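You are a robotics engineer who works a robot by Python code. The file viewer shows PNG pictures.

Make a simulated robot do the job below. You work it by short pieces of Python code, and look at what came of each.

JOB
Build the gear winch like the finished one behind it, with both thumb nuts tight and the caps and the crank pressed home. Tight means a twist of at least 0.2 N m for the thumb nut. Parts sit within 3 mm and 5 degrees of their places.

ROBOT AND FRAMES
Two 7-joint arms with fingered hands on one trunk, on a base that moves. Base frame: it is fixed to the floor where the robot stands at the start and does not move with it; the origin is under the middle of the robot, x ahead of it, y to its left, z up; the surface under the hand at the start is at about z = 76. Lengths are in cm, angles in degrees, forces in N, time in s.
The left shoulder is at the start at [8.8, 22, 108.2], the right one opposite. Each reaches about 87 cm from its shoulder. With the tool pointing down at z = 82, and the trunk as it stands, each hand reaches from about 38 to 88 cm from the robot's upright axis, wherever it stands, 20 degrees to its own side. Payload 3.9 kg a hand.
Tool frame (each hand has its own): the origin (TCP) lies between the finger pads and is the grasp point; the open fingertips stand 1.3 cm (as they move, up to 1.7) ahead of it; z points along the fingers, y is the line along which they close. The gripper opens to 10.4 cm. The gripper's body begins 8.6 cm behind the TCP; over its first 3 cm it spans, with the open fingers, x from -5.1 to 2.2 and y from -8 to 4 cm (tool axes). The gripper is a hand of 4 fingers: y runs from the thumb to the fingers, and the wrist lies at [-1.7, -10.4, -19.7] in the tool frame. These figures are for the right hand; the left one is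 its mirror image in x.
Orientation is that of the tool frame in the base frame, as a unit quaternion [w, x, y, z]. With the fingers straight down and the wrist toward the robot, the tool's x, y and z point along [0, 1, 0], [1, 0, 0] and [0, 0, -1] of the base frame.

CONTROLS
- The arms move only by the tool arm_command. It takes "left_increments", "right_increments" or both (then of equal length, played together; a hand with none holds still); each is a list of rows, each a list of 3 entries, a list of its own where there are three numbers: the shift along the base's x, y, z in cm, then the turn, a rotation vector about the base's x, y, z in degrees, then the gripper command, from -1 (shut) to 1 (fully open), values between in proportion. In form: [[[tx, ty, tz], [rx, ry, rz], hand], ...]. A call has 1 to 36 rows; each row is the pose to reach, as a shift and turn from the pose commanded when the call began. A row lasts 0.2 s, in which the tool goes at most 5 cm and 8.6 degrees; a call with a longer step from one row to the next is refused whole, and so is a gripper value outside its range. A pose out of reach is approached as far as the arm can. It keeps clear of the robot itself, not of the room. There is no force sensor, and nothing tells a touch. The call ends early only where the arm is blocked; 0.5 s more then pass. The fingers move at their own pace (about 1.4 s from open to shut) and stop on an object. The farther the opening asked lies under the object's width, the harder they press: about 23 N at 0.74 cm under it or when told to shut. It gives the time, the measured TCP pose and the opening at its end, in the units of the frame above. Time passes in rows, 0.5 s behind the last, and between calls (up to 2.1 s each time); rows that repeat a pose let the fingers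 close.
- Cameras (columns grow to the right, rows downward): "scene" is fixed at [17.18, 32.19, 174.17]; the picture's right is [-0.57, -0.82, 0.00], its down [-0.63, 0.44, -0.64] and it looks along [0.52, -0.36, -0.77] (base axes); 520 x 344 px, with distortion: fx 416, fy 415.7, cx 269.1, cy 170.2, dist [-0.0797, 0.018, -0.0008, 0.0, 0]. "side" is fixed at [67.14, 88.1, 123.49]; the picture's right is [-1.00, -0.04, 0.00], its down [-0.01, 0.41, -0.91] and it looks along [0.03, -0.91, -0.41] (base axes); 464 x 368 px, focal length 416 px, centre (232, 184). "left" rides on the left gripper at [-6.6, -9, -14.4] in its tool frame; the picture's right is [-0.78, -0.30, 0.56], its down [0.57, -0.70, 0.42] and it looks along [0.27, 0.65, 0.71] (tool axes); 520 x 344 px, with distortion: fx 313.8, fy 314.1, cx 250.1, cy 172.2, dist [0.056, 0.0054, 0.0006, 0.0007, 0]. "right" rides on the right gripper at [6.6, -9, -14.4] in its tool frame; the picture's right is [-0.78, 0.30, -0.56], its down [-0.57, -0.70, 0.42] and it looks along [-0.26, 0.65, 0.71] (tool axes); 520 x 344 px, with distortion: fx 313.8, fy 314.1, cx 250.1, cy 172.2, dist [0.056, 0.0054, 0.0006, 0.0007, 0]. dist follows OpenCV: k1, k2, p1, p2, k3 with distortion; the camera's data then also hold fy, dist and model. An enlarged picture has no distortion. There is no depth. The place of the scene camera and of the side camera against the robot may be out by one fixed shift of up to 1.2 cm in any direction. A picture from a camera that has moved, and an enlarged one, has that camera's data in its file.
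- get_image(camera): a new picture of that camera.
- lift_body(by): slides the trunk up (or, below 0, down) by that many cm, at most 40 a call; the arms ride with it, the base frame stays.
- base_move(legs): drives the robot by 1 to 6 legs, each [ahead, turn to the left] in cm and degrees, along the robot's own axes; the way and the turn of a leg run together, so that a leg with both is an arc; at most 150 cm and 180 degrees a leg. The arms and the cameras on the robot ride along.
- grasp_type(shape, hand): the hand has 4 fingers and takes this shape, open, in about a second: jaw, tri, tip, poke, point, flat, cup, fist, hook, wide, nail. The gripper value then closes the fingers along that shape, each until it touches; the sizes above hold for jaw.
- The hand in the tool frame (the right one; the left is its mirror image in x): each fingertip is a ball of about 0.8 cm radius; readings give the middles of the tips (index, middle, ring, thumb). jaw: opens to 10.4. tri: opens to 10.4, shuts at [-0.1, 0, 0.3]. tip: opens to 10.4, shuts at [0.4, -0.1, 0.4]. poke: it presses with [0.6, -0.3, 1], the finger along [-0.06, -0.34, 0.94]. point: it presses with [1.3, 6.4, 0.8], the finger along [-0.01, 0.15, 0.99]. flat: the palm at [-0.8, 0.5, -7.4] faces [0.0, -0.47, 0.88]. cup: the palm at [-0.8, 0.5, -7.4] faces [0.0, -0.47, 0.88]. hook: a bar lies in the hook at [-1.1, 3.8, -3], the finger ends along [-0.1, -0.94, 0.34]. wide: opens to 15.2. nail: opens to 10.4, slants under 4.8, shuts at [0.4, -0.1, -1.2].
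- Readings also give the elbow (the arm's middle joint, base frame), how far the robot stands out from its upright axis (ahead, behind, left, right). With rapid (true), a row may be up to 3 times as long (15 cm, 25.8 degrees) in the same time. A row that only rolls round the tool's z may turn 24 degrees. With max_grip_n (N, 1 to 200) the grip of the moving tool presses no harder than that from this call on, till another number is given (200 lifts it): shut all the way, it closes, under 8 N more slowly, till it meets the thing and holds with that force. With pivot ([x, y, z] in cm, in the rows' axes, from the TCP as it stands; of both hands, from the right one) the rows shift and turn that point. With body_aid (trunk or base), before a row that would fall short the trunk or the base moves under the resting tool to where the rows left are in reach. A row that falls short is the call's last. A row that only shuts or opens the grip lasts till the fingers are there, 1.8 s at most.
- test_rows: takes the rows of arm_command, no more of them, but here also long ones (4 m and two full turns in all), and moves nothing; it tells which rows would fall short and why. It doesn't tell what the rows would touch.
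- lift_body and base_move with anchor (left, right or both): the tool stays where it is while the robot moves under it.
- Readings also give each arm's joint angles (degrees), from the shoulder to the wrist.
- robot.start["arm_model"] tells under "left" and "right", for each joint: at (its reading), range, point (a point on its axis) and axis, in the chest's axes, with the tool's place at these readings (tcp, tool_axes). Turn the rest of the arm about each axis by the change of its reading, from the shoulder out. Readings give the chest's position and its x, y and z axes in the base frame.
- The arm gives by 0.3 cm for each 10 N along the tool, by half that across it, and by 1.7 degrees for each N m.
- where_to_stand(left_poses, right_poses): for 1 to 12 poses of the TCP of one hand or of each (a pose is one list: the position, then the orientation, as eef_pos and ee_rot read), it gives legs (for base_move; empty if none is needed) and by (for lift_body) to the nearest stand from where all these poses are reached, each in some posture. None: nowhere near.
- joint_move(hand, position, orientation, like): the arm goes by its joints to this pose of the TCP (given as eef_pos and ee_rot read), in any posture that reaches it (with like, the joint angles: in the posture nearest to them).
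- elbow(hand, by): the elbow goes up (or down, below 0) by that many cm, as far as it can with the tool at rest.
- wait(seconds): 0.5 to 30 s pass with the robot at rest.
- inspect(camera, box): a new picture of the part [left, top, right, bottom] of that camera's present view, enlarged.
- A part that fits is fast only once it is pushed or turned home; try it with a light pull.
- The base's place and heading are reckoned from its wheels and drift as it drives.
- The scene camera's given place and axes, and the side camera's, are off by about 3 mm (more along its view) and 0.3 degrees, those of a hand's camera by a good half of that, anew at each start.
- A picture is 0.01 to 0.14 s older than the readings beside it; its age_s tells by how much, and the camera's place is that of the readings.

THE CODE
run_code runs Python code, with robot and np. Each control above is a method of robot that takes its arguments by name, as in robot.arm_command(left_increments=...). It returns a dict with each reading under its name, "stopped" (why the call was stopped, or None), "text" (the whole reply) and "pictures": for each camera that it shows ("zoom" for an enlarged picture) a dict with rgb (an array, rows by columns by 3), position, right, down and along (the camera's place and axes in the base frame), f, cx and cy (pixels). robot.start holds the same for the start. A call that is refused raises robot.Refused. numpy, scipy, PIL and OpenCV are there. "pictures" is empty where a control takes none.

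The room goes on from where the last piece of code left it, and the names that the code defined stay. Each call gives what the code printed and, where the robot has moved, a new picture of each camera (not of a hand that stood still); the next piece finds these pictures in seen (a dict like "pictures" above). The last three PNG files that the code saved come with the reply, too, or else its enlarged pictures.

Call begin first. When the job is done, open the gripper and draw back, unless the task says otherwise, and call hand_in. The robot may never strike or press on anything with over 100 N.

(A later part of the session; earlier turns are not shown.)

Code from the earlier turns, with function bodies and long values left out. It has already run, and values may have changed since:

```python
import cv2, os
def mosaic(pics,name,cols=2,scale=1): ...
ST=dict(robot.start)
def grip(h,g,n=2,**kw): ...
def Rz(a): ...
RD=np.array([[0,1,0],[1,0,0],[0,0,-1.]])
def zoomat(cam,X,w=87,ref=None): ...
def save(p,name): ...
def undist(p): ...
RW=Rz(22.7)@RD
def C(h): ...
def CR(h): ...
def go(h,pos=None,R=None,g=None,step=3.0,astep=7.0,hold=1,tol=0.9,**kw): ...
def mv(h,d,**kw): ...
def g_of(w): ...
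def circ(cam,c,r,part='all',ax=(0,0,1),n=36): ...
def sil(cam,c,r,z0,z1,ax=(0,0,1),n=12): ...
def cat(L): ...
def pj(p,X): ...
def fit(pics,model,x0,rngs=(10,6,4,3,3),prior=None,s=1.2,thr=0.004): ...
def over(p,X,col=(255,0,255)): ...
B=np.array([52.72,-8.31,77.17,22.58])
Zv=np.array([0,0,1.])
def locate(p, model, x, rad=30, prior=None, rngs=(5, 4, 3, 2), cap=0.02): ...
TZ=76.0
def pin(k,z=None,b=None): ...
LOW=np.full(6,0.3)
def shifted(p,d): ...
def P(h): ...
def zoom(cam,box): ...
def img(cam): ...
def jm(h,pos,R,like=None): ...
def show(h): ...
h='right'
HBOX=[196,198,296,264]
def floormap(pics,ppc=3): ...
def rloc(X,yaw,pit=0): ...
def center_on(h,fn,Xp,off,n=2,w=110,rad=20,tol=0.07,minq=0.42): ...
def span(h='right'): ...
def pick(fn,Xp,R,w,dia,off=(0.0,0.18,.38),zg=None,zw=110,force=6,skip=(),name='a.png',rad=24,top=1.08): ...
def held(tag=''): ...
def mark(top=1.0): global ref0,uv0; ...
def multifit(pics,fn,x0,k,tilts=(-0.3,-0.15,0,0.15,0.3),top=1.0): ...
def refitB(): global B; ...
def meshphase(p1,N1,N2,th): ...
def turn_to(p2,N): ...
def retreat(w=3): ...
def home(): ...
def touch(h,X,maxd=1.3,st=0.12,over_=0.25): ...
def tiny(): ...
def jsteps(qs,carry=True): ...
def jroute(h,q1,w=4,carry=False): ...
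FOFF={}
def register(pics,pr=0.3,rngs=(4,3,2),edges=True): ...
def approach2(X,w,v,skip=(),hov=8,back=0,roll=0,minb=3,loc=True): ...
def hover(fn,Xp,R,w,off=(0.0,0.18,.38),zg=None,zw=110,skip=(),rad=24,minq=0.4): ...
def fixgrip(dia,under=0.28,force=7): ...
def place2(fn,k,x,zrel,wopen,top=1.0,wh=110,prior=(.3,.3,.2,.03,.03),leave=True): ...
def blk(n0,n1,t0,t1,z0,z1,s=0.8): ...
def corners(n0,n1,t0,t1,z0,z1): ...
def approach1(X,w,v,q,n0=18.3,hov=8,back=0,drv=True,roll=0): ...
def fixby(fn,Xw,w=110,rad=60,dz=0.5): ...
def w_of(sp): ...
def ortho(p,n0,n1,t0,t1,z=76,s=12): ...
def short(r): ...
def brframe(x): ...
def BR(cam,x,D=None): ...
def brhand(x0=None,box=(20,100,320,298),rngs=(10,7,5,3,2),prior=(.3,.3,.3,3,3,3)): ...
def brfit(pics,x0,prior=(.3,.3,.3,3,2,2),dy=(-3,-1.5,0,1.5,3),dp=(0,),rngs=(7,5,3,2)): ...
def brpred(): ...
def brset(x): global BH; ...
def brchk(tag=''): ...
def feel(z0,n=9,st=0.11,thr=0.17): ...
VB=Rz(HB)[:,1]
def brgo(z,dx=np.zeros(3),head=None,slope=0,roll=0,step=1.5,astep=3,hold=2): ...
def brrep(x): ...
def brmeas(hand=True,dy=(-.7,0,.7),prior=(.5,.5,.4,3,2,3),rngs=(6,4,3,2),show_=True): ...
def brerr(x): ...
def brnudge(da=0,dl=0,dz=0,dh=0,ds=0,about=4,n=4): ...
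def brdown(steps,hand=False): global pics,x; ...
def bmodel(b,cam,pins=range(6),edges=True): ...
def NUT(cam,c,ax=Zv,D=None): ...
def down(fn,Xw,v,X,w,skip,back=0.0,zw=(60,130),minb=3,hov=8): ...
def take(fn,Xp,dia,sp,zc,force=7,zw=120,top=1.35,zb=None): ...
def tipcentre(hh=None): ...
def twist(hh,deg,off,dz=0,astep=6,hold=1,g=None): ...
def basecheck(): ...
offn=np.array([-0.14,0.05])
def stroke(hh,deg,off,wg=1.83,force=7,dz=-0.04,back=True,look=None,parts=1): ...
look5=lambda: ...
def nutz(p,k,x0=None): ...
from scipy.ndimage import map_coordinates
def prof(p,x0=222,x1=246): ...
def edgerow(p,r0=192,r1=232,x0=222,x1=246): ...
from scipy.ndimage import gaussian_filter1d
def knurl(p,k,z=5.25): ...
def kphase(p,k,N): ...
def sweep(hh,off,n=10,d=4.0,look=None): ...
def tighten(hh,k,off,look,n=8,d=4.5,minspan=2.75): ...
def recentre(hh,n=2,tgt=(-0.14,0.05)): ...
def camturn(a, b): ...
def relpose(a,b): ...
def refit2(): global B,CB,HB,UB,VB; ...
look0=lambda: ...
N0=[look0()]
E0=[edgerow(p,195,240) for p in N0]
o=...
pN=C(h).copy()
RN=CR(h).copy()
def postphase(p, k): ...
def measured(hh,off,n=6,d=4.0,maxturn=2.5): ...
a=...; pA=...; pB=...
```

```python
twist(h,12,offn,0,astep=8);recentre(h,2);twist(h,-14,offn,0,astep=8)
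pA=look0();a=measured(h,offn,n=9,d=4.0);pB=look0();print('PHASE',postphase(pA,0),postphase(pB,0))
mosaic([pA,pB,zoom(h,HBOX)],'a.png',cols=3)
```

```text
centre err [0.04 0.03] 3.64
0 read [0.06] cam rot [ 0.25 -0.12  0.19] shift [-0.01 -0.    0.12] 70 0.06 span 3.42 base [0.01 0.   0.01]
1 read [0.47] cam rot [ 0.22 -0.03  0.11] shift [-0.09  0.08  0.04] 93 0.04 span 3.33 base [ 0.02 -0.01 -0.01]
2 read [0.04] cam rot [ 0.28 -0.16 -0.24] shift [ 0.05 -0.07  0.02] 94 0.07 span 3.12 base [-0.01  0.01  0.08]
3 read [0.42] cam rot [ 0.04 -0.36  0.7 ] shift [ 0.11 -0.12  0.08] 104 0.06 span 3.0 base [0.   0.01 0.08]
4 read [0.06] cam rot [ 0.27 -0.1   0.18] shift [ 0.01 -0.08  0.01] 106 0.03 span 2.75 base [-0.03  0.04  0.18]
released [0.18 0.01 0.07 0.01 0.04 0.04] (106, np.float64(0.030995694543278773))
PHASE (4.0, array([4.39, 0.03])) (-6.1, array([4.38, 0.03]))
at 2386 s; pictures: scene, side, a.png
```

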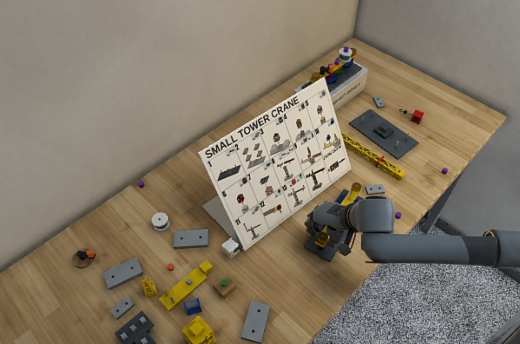

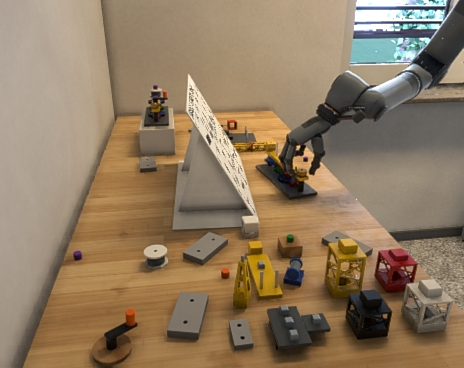

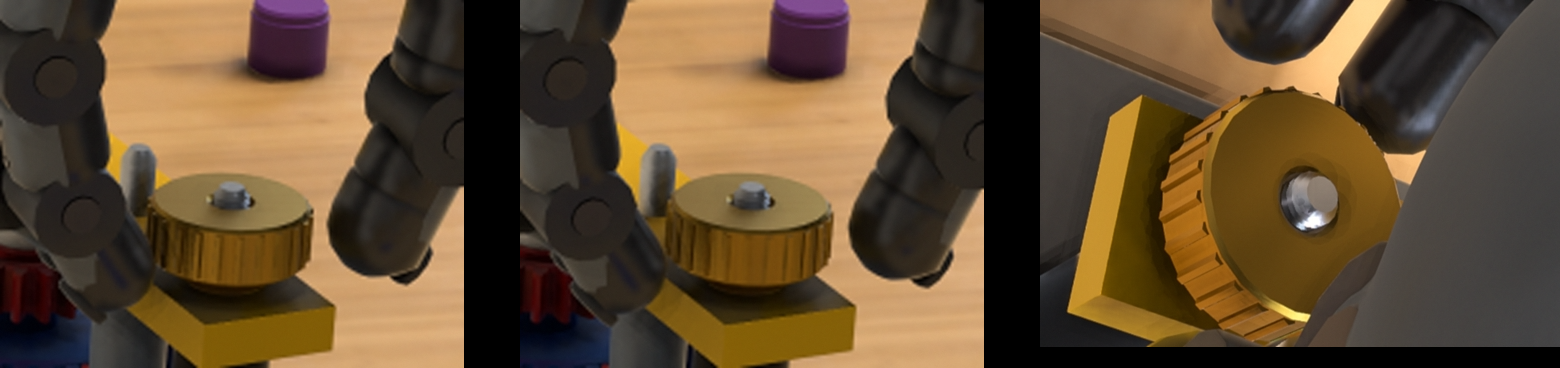

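```python
def ribs(p,k,a0,a1):
    y,q_=nutz(p,k,4.4);q=shifted(p,FOFF['side']);c=pin(k,5.25)+VB*y[1];d=q['position']-c;b=np.degrees(np.arctan2(d[1],d[0]));A=np.arange(a0,a1+.1,0.25)
    g=cv2.cvtColor(np.ascontiguousarray(p['rgb']),cv2.COLOR_RGB2GRAY).astype(np.float32);pr=0
    for dz in np.linspace(-.2,.2,7):
        uv=pj(q,c+np.c_[np.cos(np.radians(b+A)),np.sin(np.radians(b+A)),0*A]*1.34+Zv*dz);pr=pr+map_coordinates(g,[uv[:,1],uv[:,0]],order=1)
    pr=np.log(pr);pr=pr-gaussian_filter1d(pr,24);return pr/pr.std()
def tracked(hh,k,off,look,n=10,d=3.0,a0=0,a1=50):
    twist(hh,n*d+4,off,0,astep=8);twist(hh,-4,off,0,astep=1.4);rows=[look()];grip(hh,-1,6,max_grip_n=200);rows.append(look());L=[];S=[];m=0
    for i in range(n):
        l,b=sweep(hh,off,1,d,look);rows+=b;L.append(l[0]);S.append(span(hh));m+=1
        if span(hh)<2.8: break
    grip(hh,g_of(3.3),5);rows.append(look())
    if m<n: twist(hh,-(n-m)*d,off,0,astep=8)
    print(' lag',np.round(L,2),'span',S,basecheck());return rows
rows=tracked(h,0,offn,look0);strips=[np.vstack([p['rgb'][238:268,150:320] for p in rows])]
rows2=tracked(h,0,offn,look0);strips.append(np.vstack([p['rgb'][238:268,150:320] for p in rows2]))
mosaic([cv2.resize(s,None,fx=3.5,fy=2,interpolation=cv2.INTER_CUBIC) for s in strips],'a.png',cols=2)
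```

```text
lag [0.13 0.3  0.15 0.19 0.24 0.39 0.46 0.38 0.22 0.22] span [3.31, 3.29, 3.29, 3.21, 3.21, 3.3, 3.33, 2.96, 2.97, 2.97] (array([0.  , 0.05, 0.06]), [156, 50])
 lag [ 0.03 -0.12  0.25] span [3.38, 3.37, 2.68] (array([0.01, 0.06, 0.1 ]), [159, 62])
at 2413 s; pictures: scene, left, side, a.png
```

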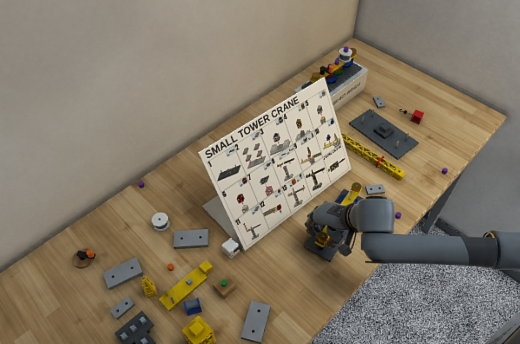

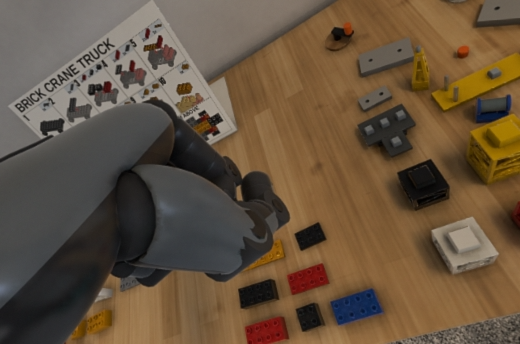

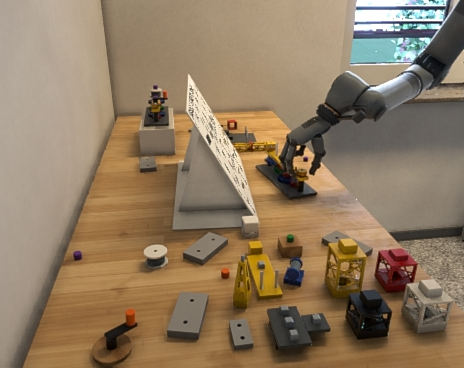

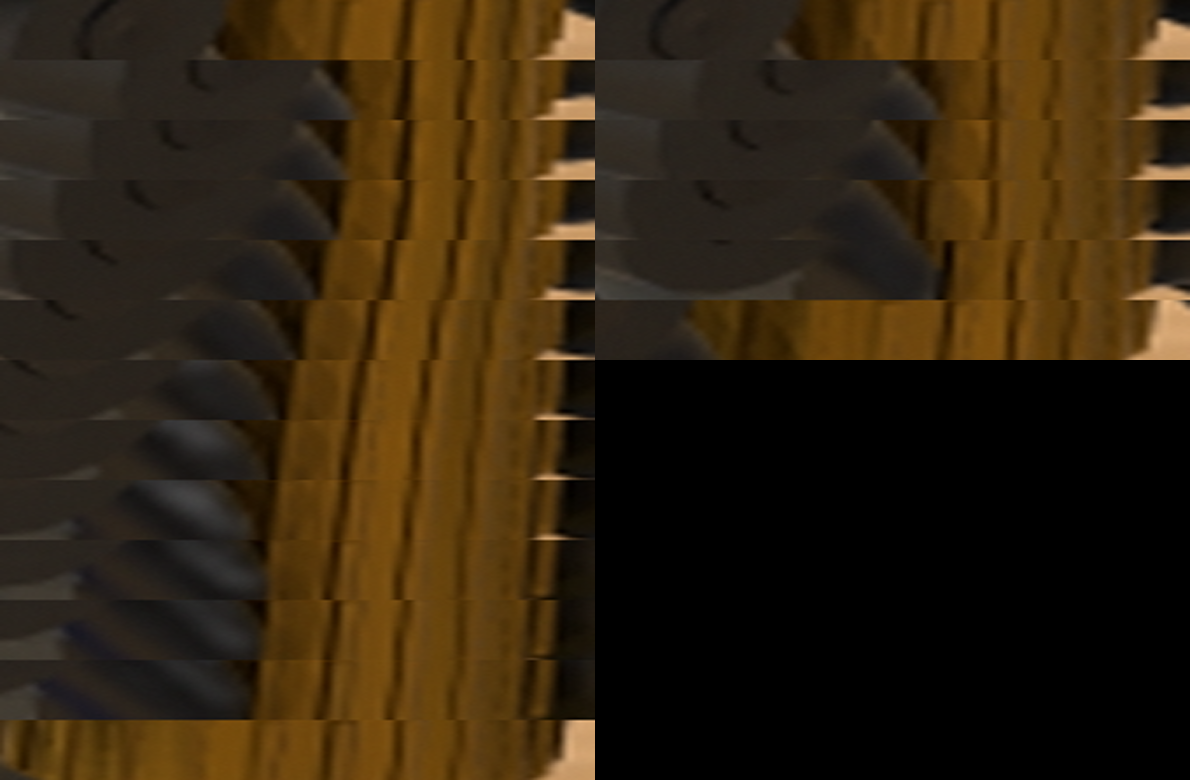

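```python
def shift2(ref,p,box):
    g=lambda q:cv2.GaussianBlur(cv2.cvtColor(np.ascontiguousarray(q['rgb']),cv2.COLOR_RGB2GRAY).astype(np.float32),(0,0),1.2)
    l,t,r,b=box;a=g(ref)[t:b,l:r];s=g(p);m=14;w=np.pad(s,m,mode='edge')[t:b+2*m,l:r+2*m];c=cv2.matchTemplate(w,a,cv2.TM_CCOEFF_NORMED);j,i=np.unravel_index(c.argmax(),c.shape)
    sub=lambda v:0.5*(v[0]-v[2])/(v[0]-2*v[1]+v[2]);i=int(np.clip(i,1,2*m-1));j=int(np.clip(j,1,2*m-1))
    return np.array([i-m+sub(c[j,i-1:i+2]),j-m+sub(c[j-1:j+2,i])])
def ribprof(p,k,d,lat,a0,a1):
    q=shifted(p,FOFF['side']);c=pin(k,5.25)+VB*lat;e=q['position']-c;b=np.degrees(np.arctan2(e[1],e[0]));A=np.arange(a0-10,a1+10.1,0.25)
    g=cv2.cvtColor(np.ascontiguousarray(p['rgb']),cv2.COLOR_RGB2GRAY).astype(np.float32);pr=0
    for dz in np.linspace(-.2,.2,7):
        uv=pj(q,c+np.c_[np.cos(np.radians(b+A)),np.sin(np.radians(b+A)),0*A]*1.34+Zv*dz)+d;pr=pr+map_coordinates(g,[uv[:,1],uv[:,0]],order=1)
    pr=np.log(pr);return pr-gaussian_filter1d(pr,14)
def turns(rows,k,box,a0=14,a1=46):
    lat=nutz(rows[-1],k,4.4)[0][1];pr=[ribprof(p,k,shift2(rows[-1],p,box),lat,a0,a1) for p in rows];out=[]
    for a,b in zip(pr[:-1],pr[1:]):
        sh=np.arange(-36,13);cc=[np.corrcoef(a[40:-40],b[40+s:len(b)-40+s])[0,1] for s in sh];out.append(-sh[int(np.argmax(np.array(cc)-0.002*np.abs(sh+6)))]*0.25)
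    return np.array(out)
BOX0=(190,318,345,354)
print(turns(rows,0,BOX0),turns(rows2,0,BOX0))
def tracked(hh,k,off,look,box,n=7,d=3.0,wg=None,force=200,a0=14,a1=46,minspan=2.9):
    twist(hh,n*d+4,off,0,astep=8);twist(hh,-4,off,0,astep=1.4);rows=[look()];grip(hh,-1 if wg is None else g_of(wg),6,max_grip_n=force);rows.append(look());L=[];S=[];m=0;tc=tipcentre(hh)
    for i in range(n):
        l,b=sweep(hh,off,1,d,look);rows+=b;L.append(l[0]);S.append(span(hh));m+=1
        if span(hh)<minspan: break
    grip(hh,g_of(3.3),5);rows.append(look())
    if m<n: twist(hh,-(n-m)*d,off,0,astep=8)
    t=turns(rows,k,box,a0,a1);L=np.array(L);mvg=t[1:-1]>0.9
    print('turn',t.tolist(),'sum',t.sum(),'| lag',L.round(2).tolist(),'moving mean',L[mvg].mean().round(2) if mvg.any() else None,'| span',S[0],S[-1],tc.round(2));return rows
twist(h,10,offn,0,astep=8);recentre(h,2,tgt=(-0.05,0.05));twist(h,-10,offn,0,astep=8)
st=[]
for i in range(5):
    rows=tracked(h,0,offn,look0,BOX0);st.append(cv2.resize(np.vstack([p['rgb'][238:268,210:320] for p in rows]),None,fx=2.8,fy=2,interpolation=cv2.INTER_CUBIC))
print(basecheck());mosaic(st,'a.png',cols=5)
```

```text
[ 0.    0.    0.25  3.    3.75  2.5   1.75  1.5   1.5   0.    1.5  -0.75] [ 0.25  0.   -0.25  9.   -0.5 ]
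 centre err [-0.01 -0.1 ] 3.65
turn [0.5, -0.25, 0.25, 1.0, 2.0, 2.25, 1.25, 7.25, 0.25] sum 14.5 | lag [-0.06, 0.01, 0.14, 0.46, 0.38, 0.54, 0.38] moving mean 0.38 | span 3.25 2.44 [-0.21 -0.02]
turn [0.5, -0.5, 0.25, 0.5, 0.25, 0.5, 3.5, -1.25] sum 3.75 | lag [-0.13, 0.17, 0.14, 0.14, 0.45, 0.13] moving mean 0.13 | span 3.19 2.51 [-0.27 -0.06]
turn [0.0, 0.0, 0.0, 0.5, -0.75, -1.25] sum -1.5 | lag [-0.06, 0.01, 0.31, 0.14] moving mean None | span 3.33 2.74 [-0.05  0.  ]
turn [0.0, 0.0, 0.0, 0.5, 0.25, 0.75, -0.25] sum 1.25 | lag [0.35, 0.33, 0.39, 0.46, -0.11] moving mean None | span 3.41 2.58 [-0.06  0.  ]
turn [0.25, 0.0, 0.0, 0.25, 0.25, 0.75, 0.5, 0.75, -0.5] sum 2.25 | lag [0.19, 0.01, 0.07, 0.55, 0.38, 0.86, 0.7] moving mean None | span 3.3 3.1 [ 0.04 -0.07]
(array([-0.03,  0.04,  0.27]), [148, 63])
at 2482 s; pictures: scene, left, side, a.png
```

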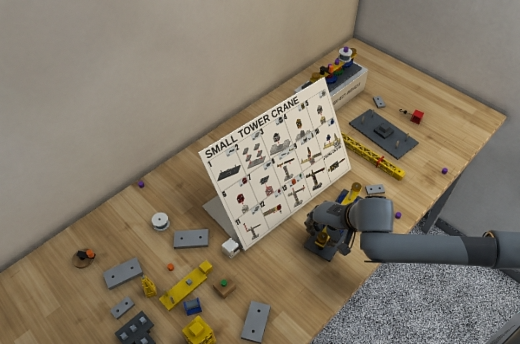

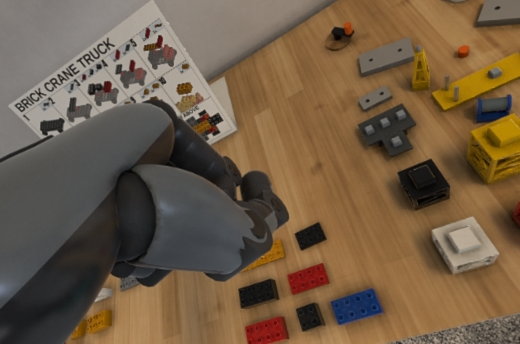

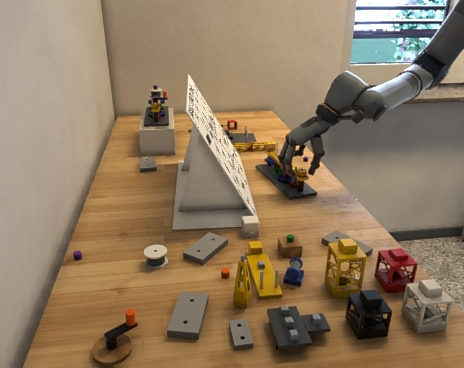

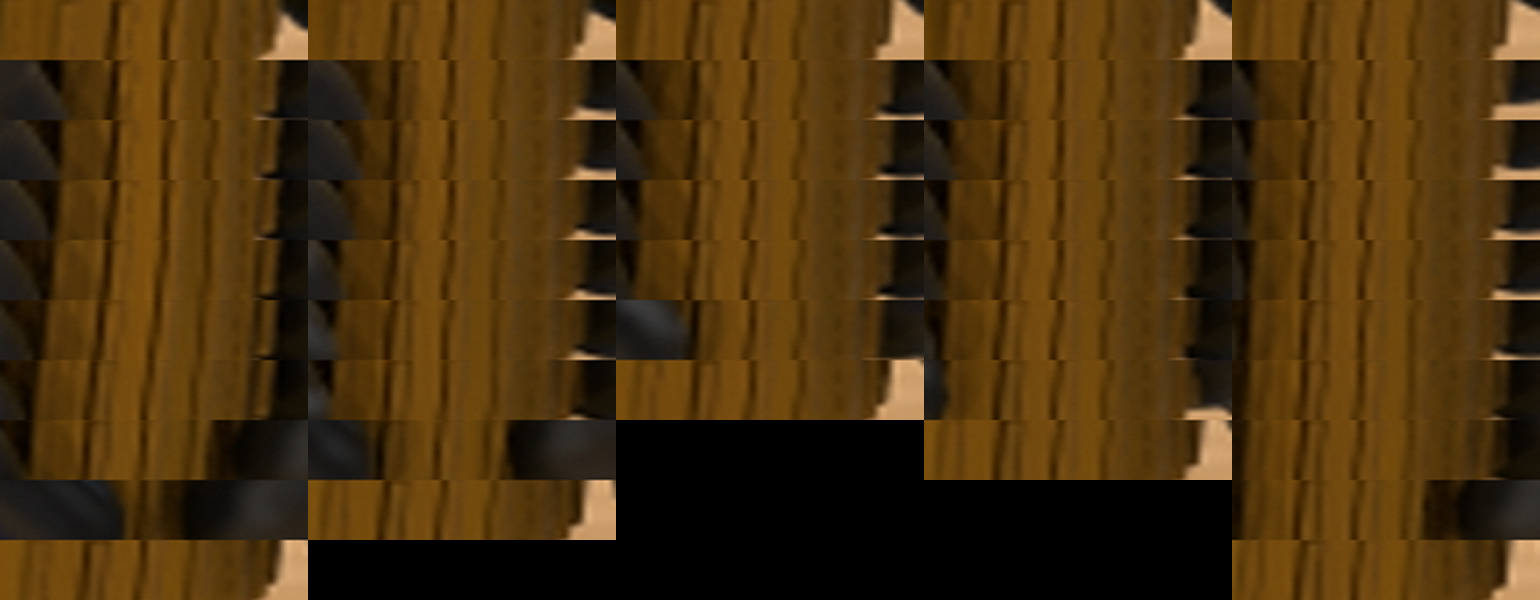

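```python
LOW[0]=6.0
twist(h,10,offn,0,astep=8);dC=C(h)+CR(h)@np.r_[offn,0]-pin(0);dC[2]=0;print(dC)
go(h,[C(h)[0],C(h)[1],91],step=1.5);refit2()
Rn=Rz(B[3]-25)@RD;t5=np.r_[(pin(5)+dC-Rn@np.r_[offn,0])[:2],82.72];go(h,t5+[0,0,8],Rn,g=g_of(3.6));show(h)
go(h,t5+[0,0,2.6],Rn,step=1.2,hold=2);x0=pin(5,4.39)
Xp,o1=center_on(h,NUT,x0,(-0.05,0.12,0.38),w=120,rad=30,minq=0.3)
go(h,np.r_[C(h)[:2],82.72],step=0.6,hold=2);recentre(h,3,tgt=(-0.05,0.05));twist(h,-13,offn,0,astep=8)
mosaic([o1,look5(),zoom(h,HBOX)],'a.png',cols=3)
```

```text
[ 0.04 -0.19  0.  ]
winch moved [ 0.06  0.01 -0.12] [234, 85, 50]
right [ 60.23 -26.31  90.74] nt [ 54.27 -37.07] open 3.68 J [14, 45, -30, 104, 21, -64, 44]
 part [ 59.9  -26.59] [52] off [-0.14 -0.1 ]
 part [ 59.91 -26.69] [42] off [-0.09  0.01]
 part [ 59.9  -26.63] [53] off [ 0.03 -0.  ]
 centre err [-0.03 -0.06] 3.7
at 2496 s; pictures: scene, right, side, a.png
```

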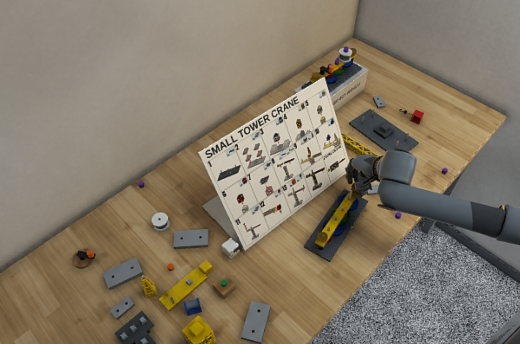

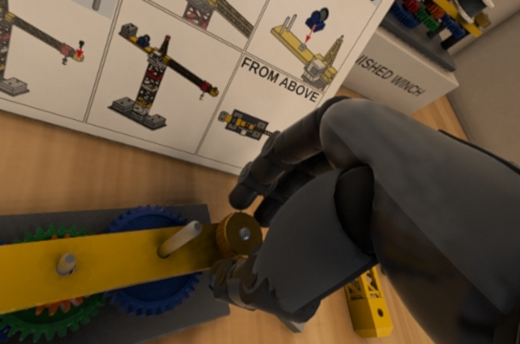

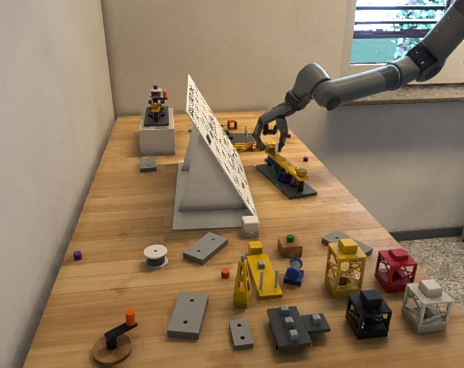

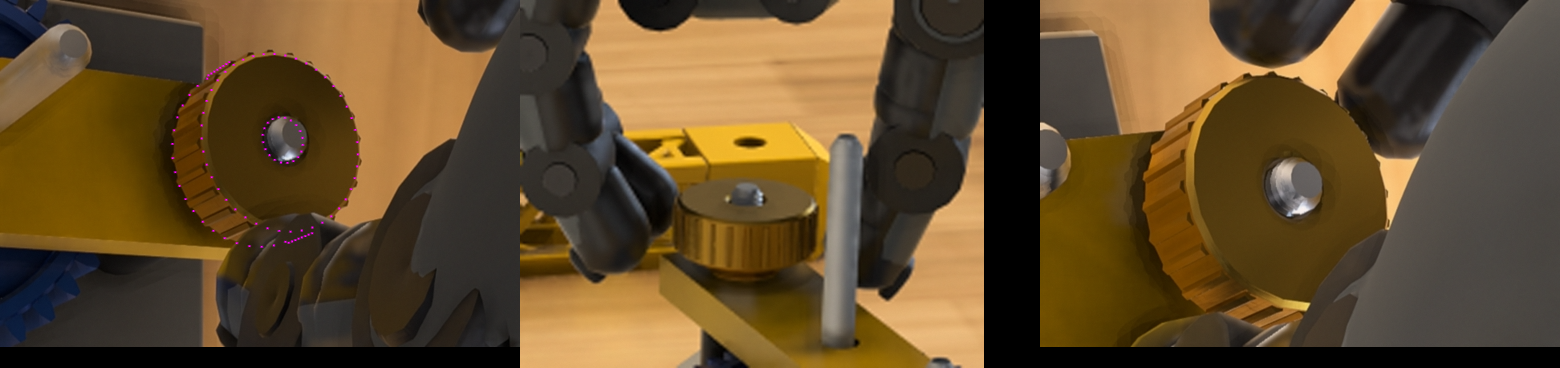

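```python
BOX5=(215,300,370,354);st=[];quiet=0
for i in range(6):
    rows=tracked(h,5,offn,look5,BOX5,a0=-8,a1=34);st.append(cv2.resize(np.vstack([p['rgb'][232:262,190:300] for p in rows]),None,fx=2.3,fy=2,interpolation=cv2.INTER_CUBIC))
    bc=basecheck()[0];print(bc)
    if abs(bc[2])>1.5 or np.hypot(*bc[:2])>0.4: break
mosaic(st,'a.png',cols=6)
```

```text
turn [-0.25, 0.0, 1.75, 0.0] sum 1.5 | lag [0.31, 0.14] moving mean 0.14 | span 3.55 2.65 [-0.27  0.2 ]
[ 0.02 -0.02  0.07]
turn [-0.25, 0.0, 0.0, 0.0] sum -0.25 | lag [0.22, -0.02] moving mean None | span 3.42 2.5 [-0.21  0.14]
[ 0.01 -0.03  0.15]
turn [-0.25, 0.0, 2.75] sum 2.5 | lag [0.14] moving mean None | span 2.89 2.89 [0.46 0.06]
[ 0.01 -0.02  0.23]
turn [-1.75, 9.0, 0.0] sum 7.25 | lag [-0.1] moving mean -0.1 | span 2.24 2.24 [0.23 0.21]
[ 0.01 -0.03  0.49]
turn [-0.25, 0.0, 0.5, 0.25, -0.25, 0.0] sum 0.25 | lag [0.14, 0.21, 0.11, 0.18] moving mean None | span 3.01 2.66 [0.49 0.1 ]
[ 0.01 -0.03  0.48]
turn [0.0, 1.5, 0.75] sum 2.25 | lag [-0.1] moving mean -0.1 | span 1.29 1.29 [0.39 0.42]
[-0.01  0.02  1.23]
at 2552 s; pictures: scene, side, a.png
```

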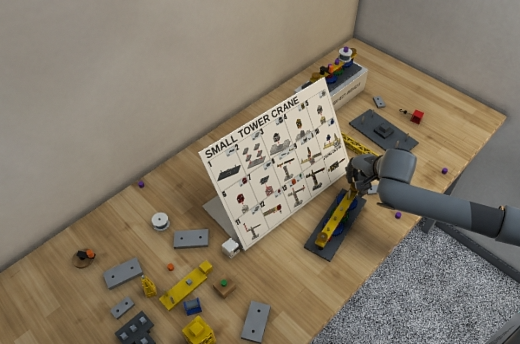

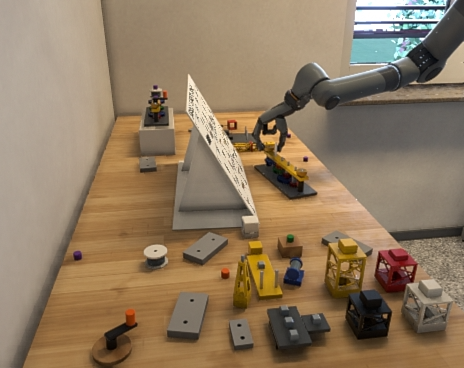

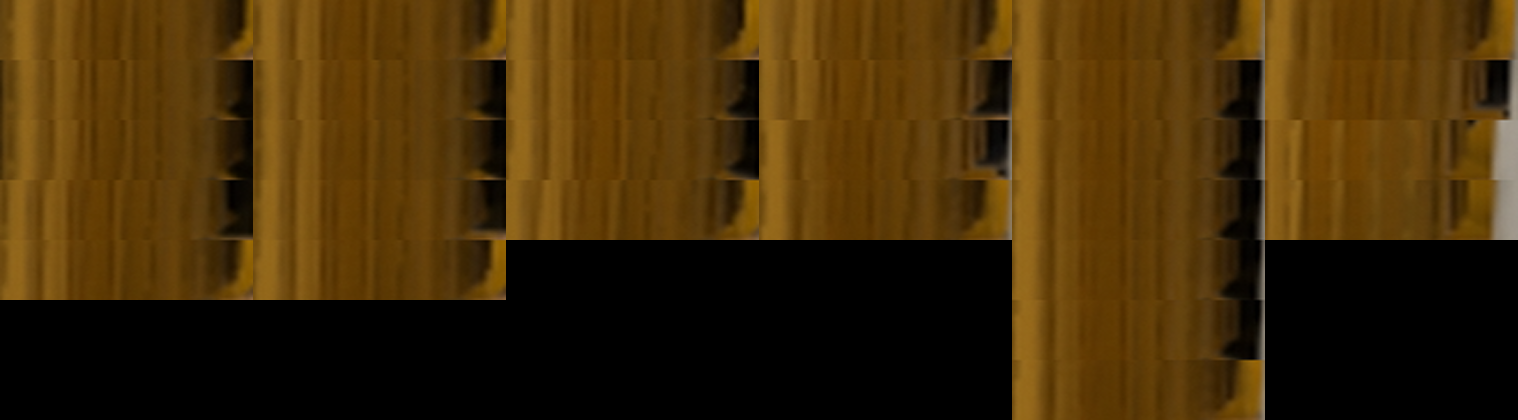

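```python
refit2();twist(h,35,offn,0,astep=8);mv(h,[0,0,-0.1],hold=1);recentre(h,4,tgt=(-0.25,0.05));print(P(h),C(h))
ims=[];twist(h,12,offn,0,astep=8);twist(h,-4,offn,0,astep=1.4)
grip(h,-1,6,max_grip_n=200);print(ST['right_fingertips'],tipcentre());ims+=[zoom(h,HBOX),look5()];m=0;rows=[ims[1]]
for i in range(6):
    l,b=sweep(h,offn,1,3.0,look5);rows+=b;m+=1;print(l.round(2),(P(h)-C(h)).round(2),[ST['right_fingertips'][j] for j in(0,1,3)])
    if i==2: ims+=[zoom(h,HBOX),b[0]]
    if span()<2.9: break
ims+=[zoom(h,HBOX),b[0]];grip(h,g_of(3.3),5);rows.append(look5());print(turns(rows,5,BOX5,18,46),basecheck())
mosaic(ims,'a.png',cols=2)
```

```text
winch moved [-0.    0.02  1.17] [226, 118, 153]
 centre err [0.13 0.19] 3.5
 centre err [0.09 0.17] 3.37
 centre err [0.21 0.12] 3.69
 centre err [-0.09  0.01] 3.54
[ 60.32 -26.11  82.67] [ 60.02 -26.12  82.62]
[[0.75, 1.57, 0.4], [-1.06, 1.64, 0.29], [-2.96, -0.69, -6.21], [0.05, -1.7, 0.26]] [-0.21  0.07]
[0.14] [ 0.2  -0.02 -0.01] [[0.83, 1.37, 0.45], [-0.96, 1.55, 0.28], [-0.06, -1.47, 0.23]]
[0.21] [0.37 0.08 0.02] [[0.8, 1.22, 0.4], [-1.12, 1.51, 0.44], [-0.21, -1.43, 0.21]]
[0.5 0.  0. ] (array([-0.01, -0.01,  0.08]), [220, 121])
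at 2578 s; pictures: scene, right, side, a.png
```

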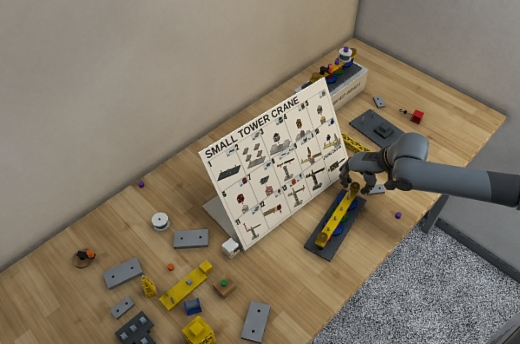

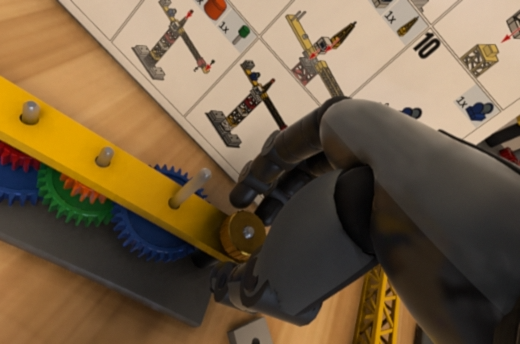

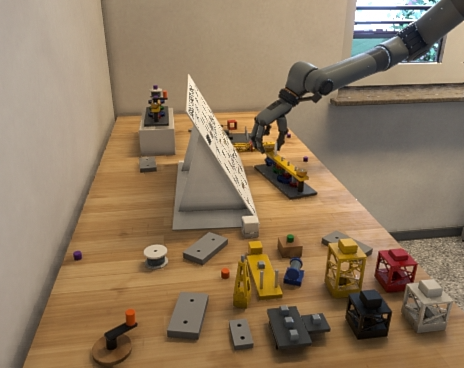

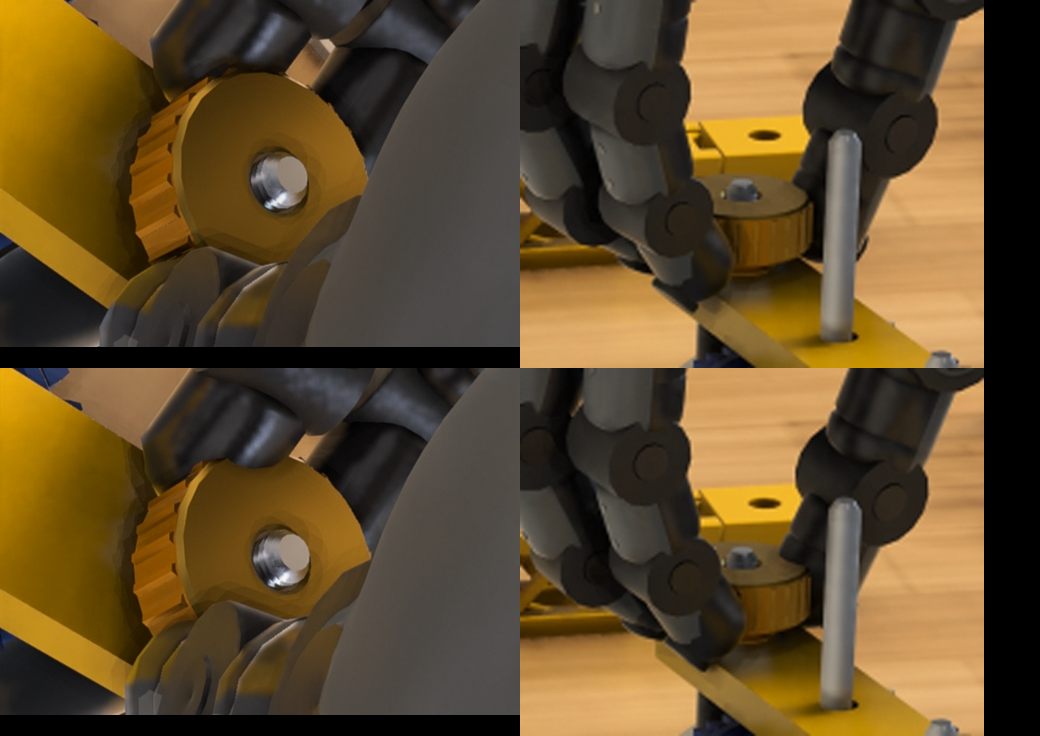

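```python
twist(h,-18,offn,0,astep=8);st=[]
for i in range(3):
    rows=tracked(h,5,offn,look5,BOX5,n=9,d=3.0,wg=1.0,force=200,a0=16,a1=46,minspan=2.3);st.append(cv2.resize(np.vstack([p['rgb'][228:256,190:300] for p in rows]),None,fx=3.5,fy=2,interpolation=cv2.INTER_CUBIC))
    bc=basecheck()[0];print(bc)
    if abs(bc[2])>1.0 or np.hypot(*bc[:2])>0.4: break
mosaic(st,'a.png',cols=3)
```

```text
turn [0.25, 0.0, 0.25, 1.25, 0.0, 0.75, 0.0, 0.25, 6.25, 0.25, -3.0] sum 6.25 | lag [0.01, 0.14, 0.21, 0.36, 0.12, 0.28, 0.36, 0.12, -0.05] moving mean 0.16 | span 3.26 2.74 [-0.12  0.1 ]
[ 0.02 -0.03 -0.05]
turn [0.5, 0.5, 0.25, 0.0, 0.25, 1.5, 2.25, 1.5, 1.25, 1.0, -3.0] sum 6.0 | lag [-0.09, -0.11, 0.05, 0.36, 0.28, 0.28, 0.2, 0.28, 0.11] moving mean 0.23 | span 2.55 2.53 [-0.17  0.1 ]
[ 0.03 -0.04  0.23]
turn [4.75, 0.0, 0.5, 0.0, 2.0, 4.25, 2.5, 2.25, 3.25, 2.25, -0.25] sum 21.5 | lag [0.07, -0.02, 0.37, 0.36, 0.28, 0.28, 0.52, 0.36, 0.36] moving mean 0.36 | span 2.47 2.67 [0.1  0.29]
[ 0.02 -0.03  0.63]
at 2626 s; pictures: scene, right, side, a.png
```

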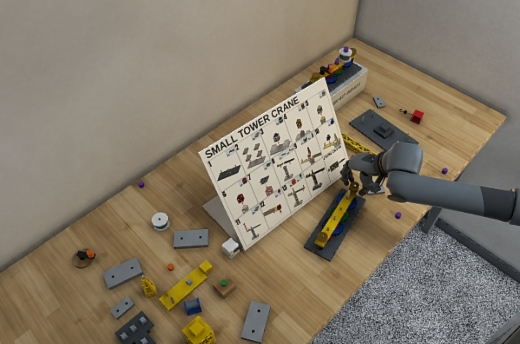

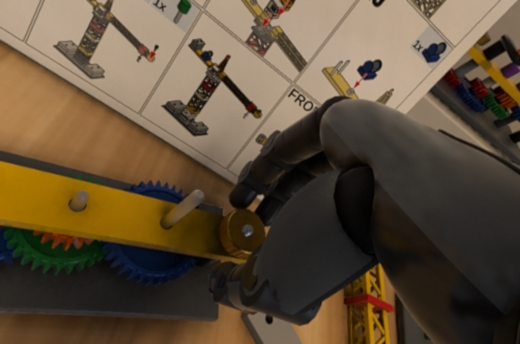

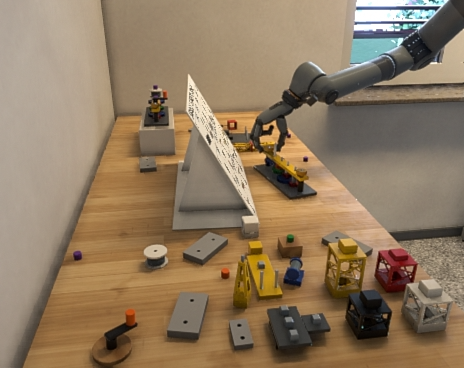

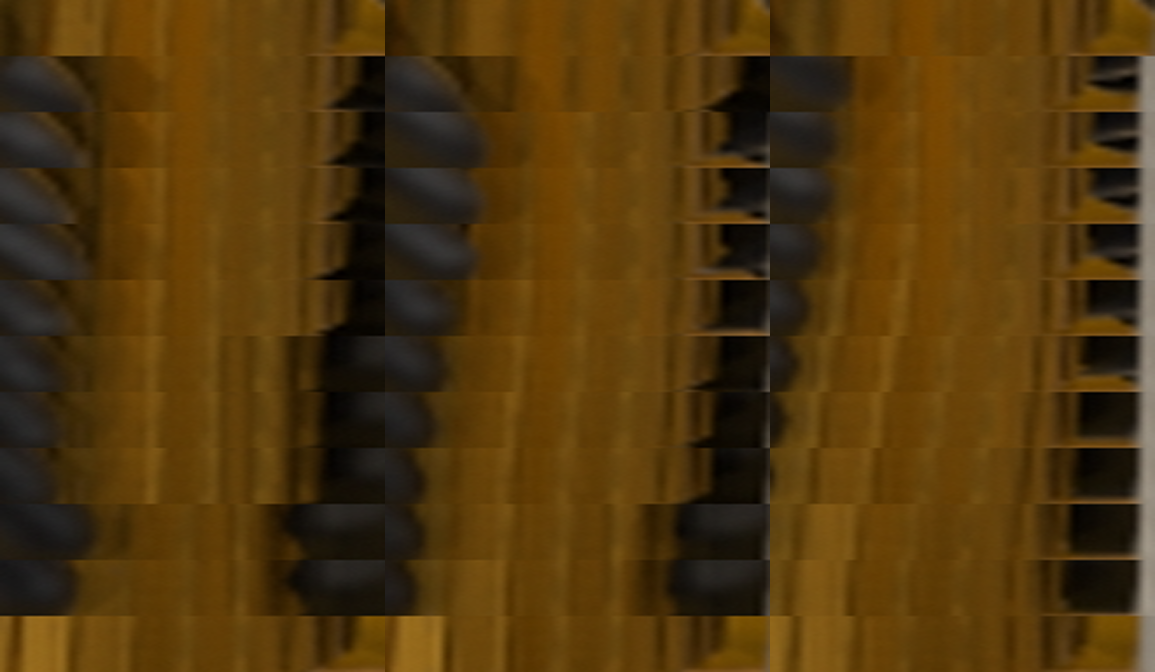

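```python
st=[]
for i in range(4):
    rows=tracked(h,5,offn,look5,BOX5,n=9,d=3.0,wg=1.0,force=200,a0=12,a1=42,minspan=2.2);st.append(cv2.resize(np.vstack([p['rgb'][228:256,180:290] for p in rows]),None,fx=3.3,fy=2,interpolation=cv2.INTER_CUBIC))
    bc=basecheck()[0];print(bc)
    if abs(bc[2])>1.6 or np.hypot(*bc[:2])>0.4: break
mosaic(st,'a.png',cols=4)
```

```text
turn [-0.25, 0.75, 0.0, 0.25, 0.25, 0.25, 0.25, 0.5, 1.0, 4.5, 5.25] sum 12.75 | lag [0.33, 0.3, 0.53, 0.36, 0.6, 0.44, 0.6, 0.69, 0.44] moving mean 0.56 | span 3.43 3.23 [0.06 0.17]
[ 0.02 -0.03  0.61]
turn [0.25, 0.0, 0.0, 0.25, 0.25, 0.5, 1.75, 0.25, 0.5, 0.5, 8.75] sum 13.0 | lag [-0.09, -0.02, 0.37, 0.36, 0.6, 0.28, 0.04, 0.12, 0.04] moving mean 0.28 | span 3.36 2.9 [0.06 0.27]
[ 0.04 -0.05  0.54]
turn [-0.25, 0.5, 0.0, -0.25, 0.0, 0.25, 0.5, 0.25, 0.75, 0.5, 8.75] sum 11.0 | lag [0.17, 0.23, 0.29, 0.2, 0.12, 0.28, 0.36, 0.44, 0.52] moving mean None | span 3.38 2.96 [0.01 0.22]
[ 0.05 -0.05  0.54]
turn [-0.5, 0.25, 0.0, 1.0, 0.0, 0.75, 0.25, 0.25, 0.5, 0.5, 9.0] sum 12.0 | lag [0.26, 0.3, 0.37, 0.36, -0.21, 0.36, 0.04, 0.2, 0.04] moving mean 0.37 | span 3.22 2.84 [0.16 0.1 ]
[ 0.05 -0.05  0.57]
at 2689 s; pictures: scene, side, a.png
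```

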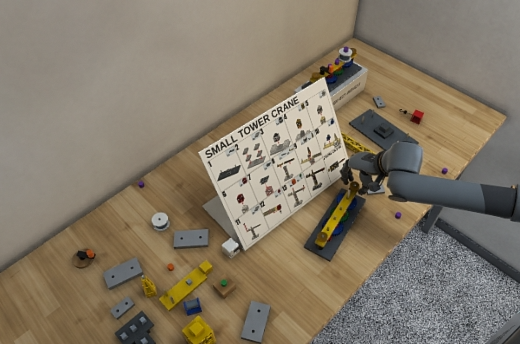

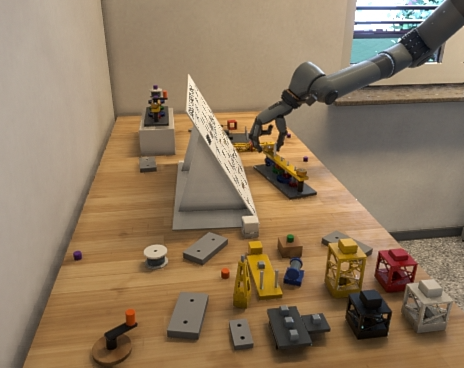

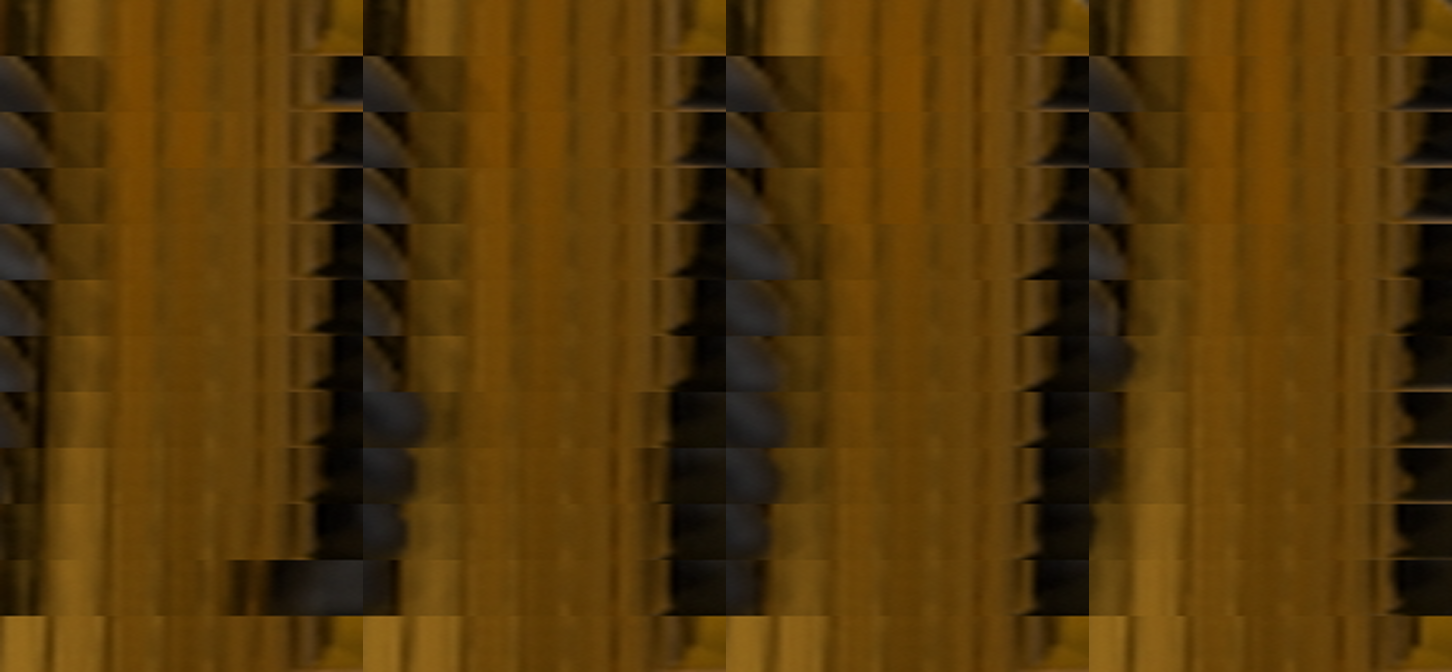

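```python
twist(h,20,offn,0,astep=8);go(h,[C(h)[0],C(h)[1],92],step=1.5);go(h,[50,-27,100],RW,g=g_of(2.8));ims=refit2();print(B)
RW=Rz(B[3])@RD
CD=dict(r=0.79,h=1.4)
def CAP(cam,c,ax=Zv,D=None):
    D=D or CD;c=np.array(c,float);ax=np.array(ax,float)/np.linalg.norm(ax);r,H=D['r'],D['h']
    return cat([sil(cam,c,r,0.08,H-0.3,ax,n=12),circ(cam,c,r-0.01,'near',ax,n=40),circ(cam,c+ax*(H-0.02),r-0.06,'all',ax,n=36)])
CP={};ims=[]
for nm,g0 in(('cap2',(48.3,-34.4)),('capR',(51.7,-56.4))):
    ps=[zoomat(c,np.r_[g0,76.7],25) for c in('side','scene')];ps=[register([p],0.03,(4,3,2),False)[0][0] for p in ps]
    y,q_=locate(ps[1],lambda x,p:CAP(p['position'],np.r_[x,TZ]),g0,50)
    y,q_=fit(ps,lambda x,p:CAP(p['position'],np.r_[x[:2],TZ],Zv,dict(r=x[2],h=x[3])),np.r_[y,.79,1.4],rngs=(12,8,5,4));print(nm,y,q_);CP[nm]=np.r_[y[:2],TZ]
    ims+=[over(p,CAP(p['position'],CP[nm],Zv,dict(r=y[2],h=y[3]))[0]) for p in ps]
mosaic(ims,'a.png',cols=2)
```

```text
winch moved [ 0.05 -0.05  0.5 ] [214, 125, 170]
[53.   -8.59 77.17 23.  ]
cap2 [ 48.83 -33.65   0.79   1.57] [9, 23]
capR [ 51.67 -56.46   0.79   1.32] [49, 60]
at 2694 s; pictures: scene, right, side, a.png
```

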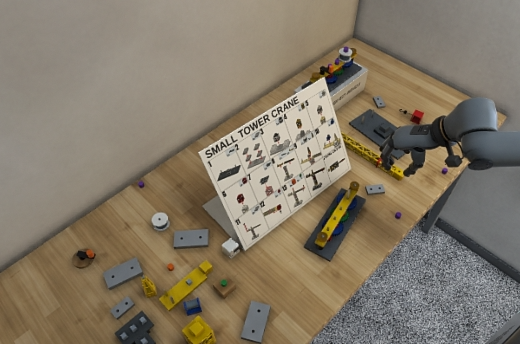

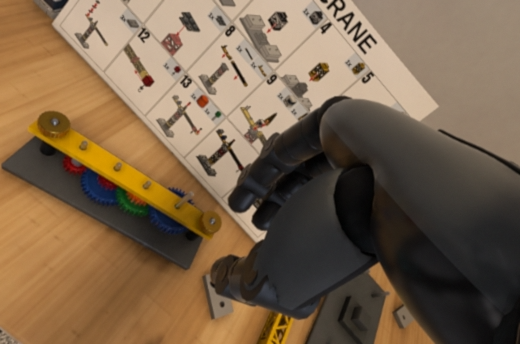

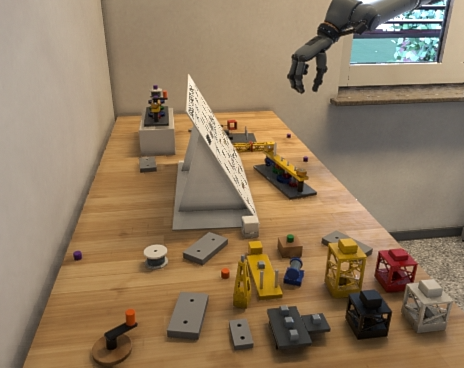

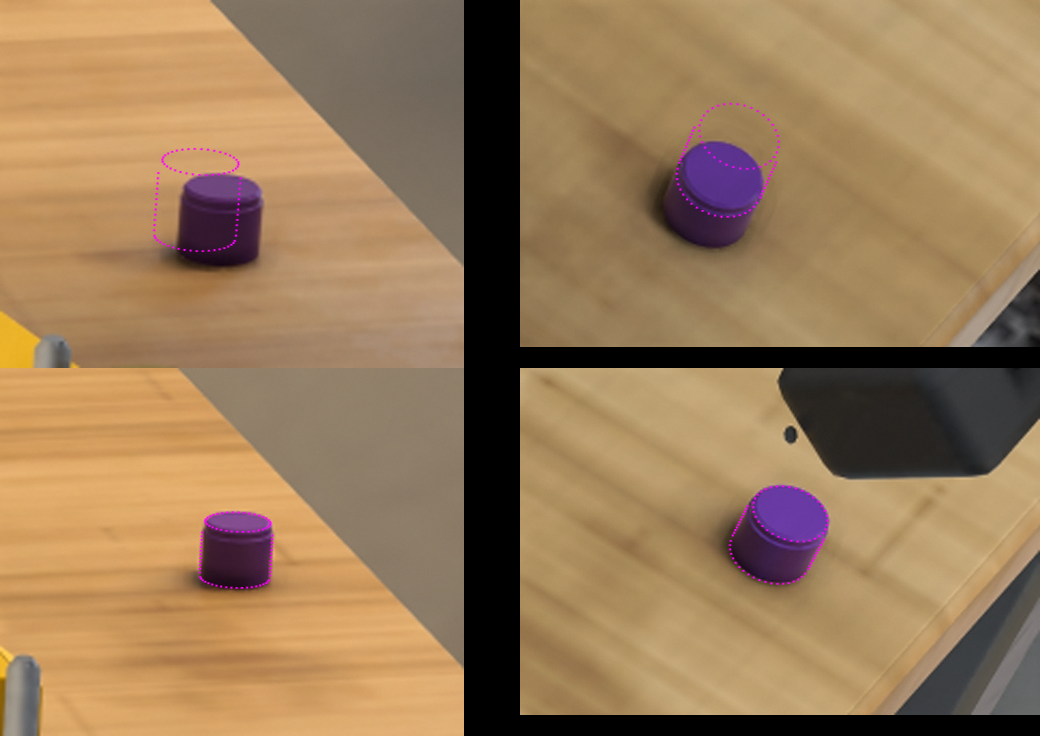

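```python
import inspect as _i
s=img('scene');save(s,'a.png')
mosaic([zoomat('scene',[48.3,-33.2,76.7],50),zoomat('side',[48.3,-33.2,76.7],50),zoomat('scene',CP['capR']+[0,0,.7],50)],'b.png',cols=3)
```

```text
at 2694 s; pictures: a.png, b.png
```

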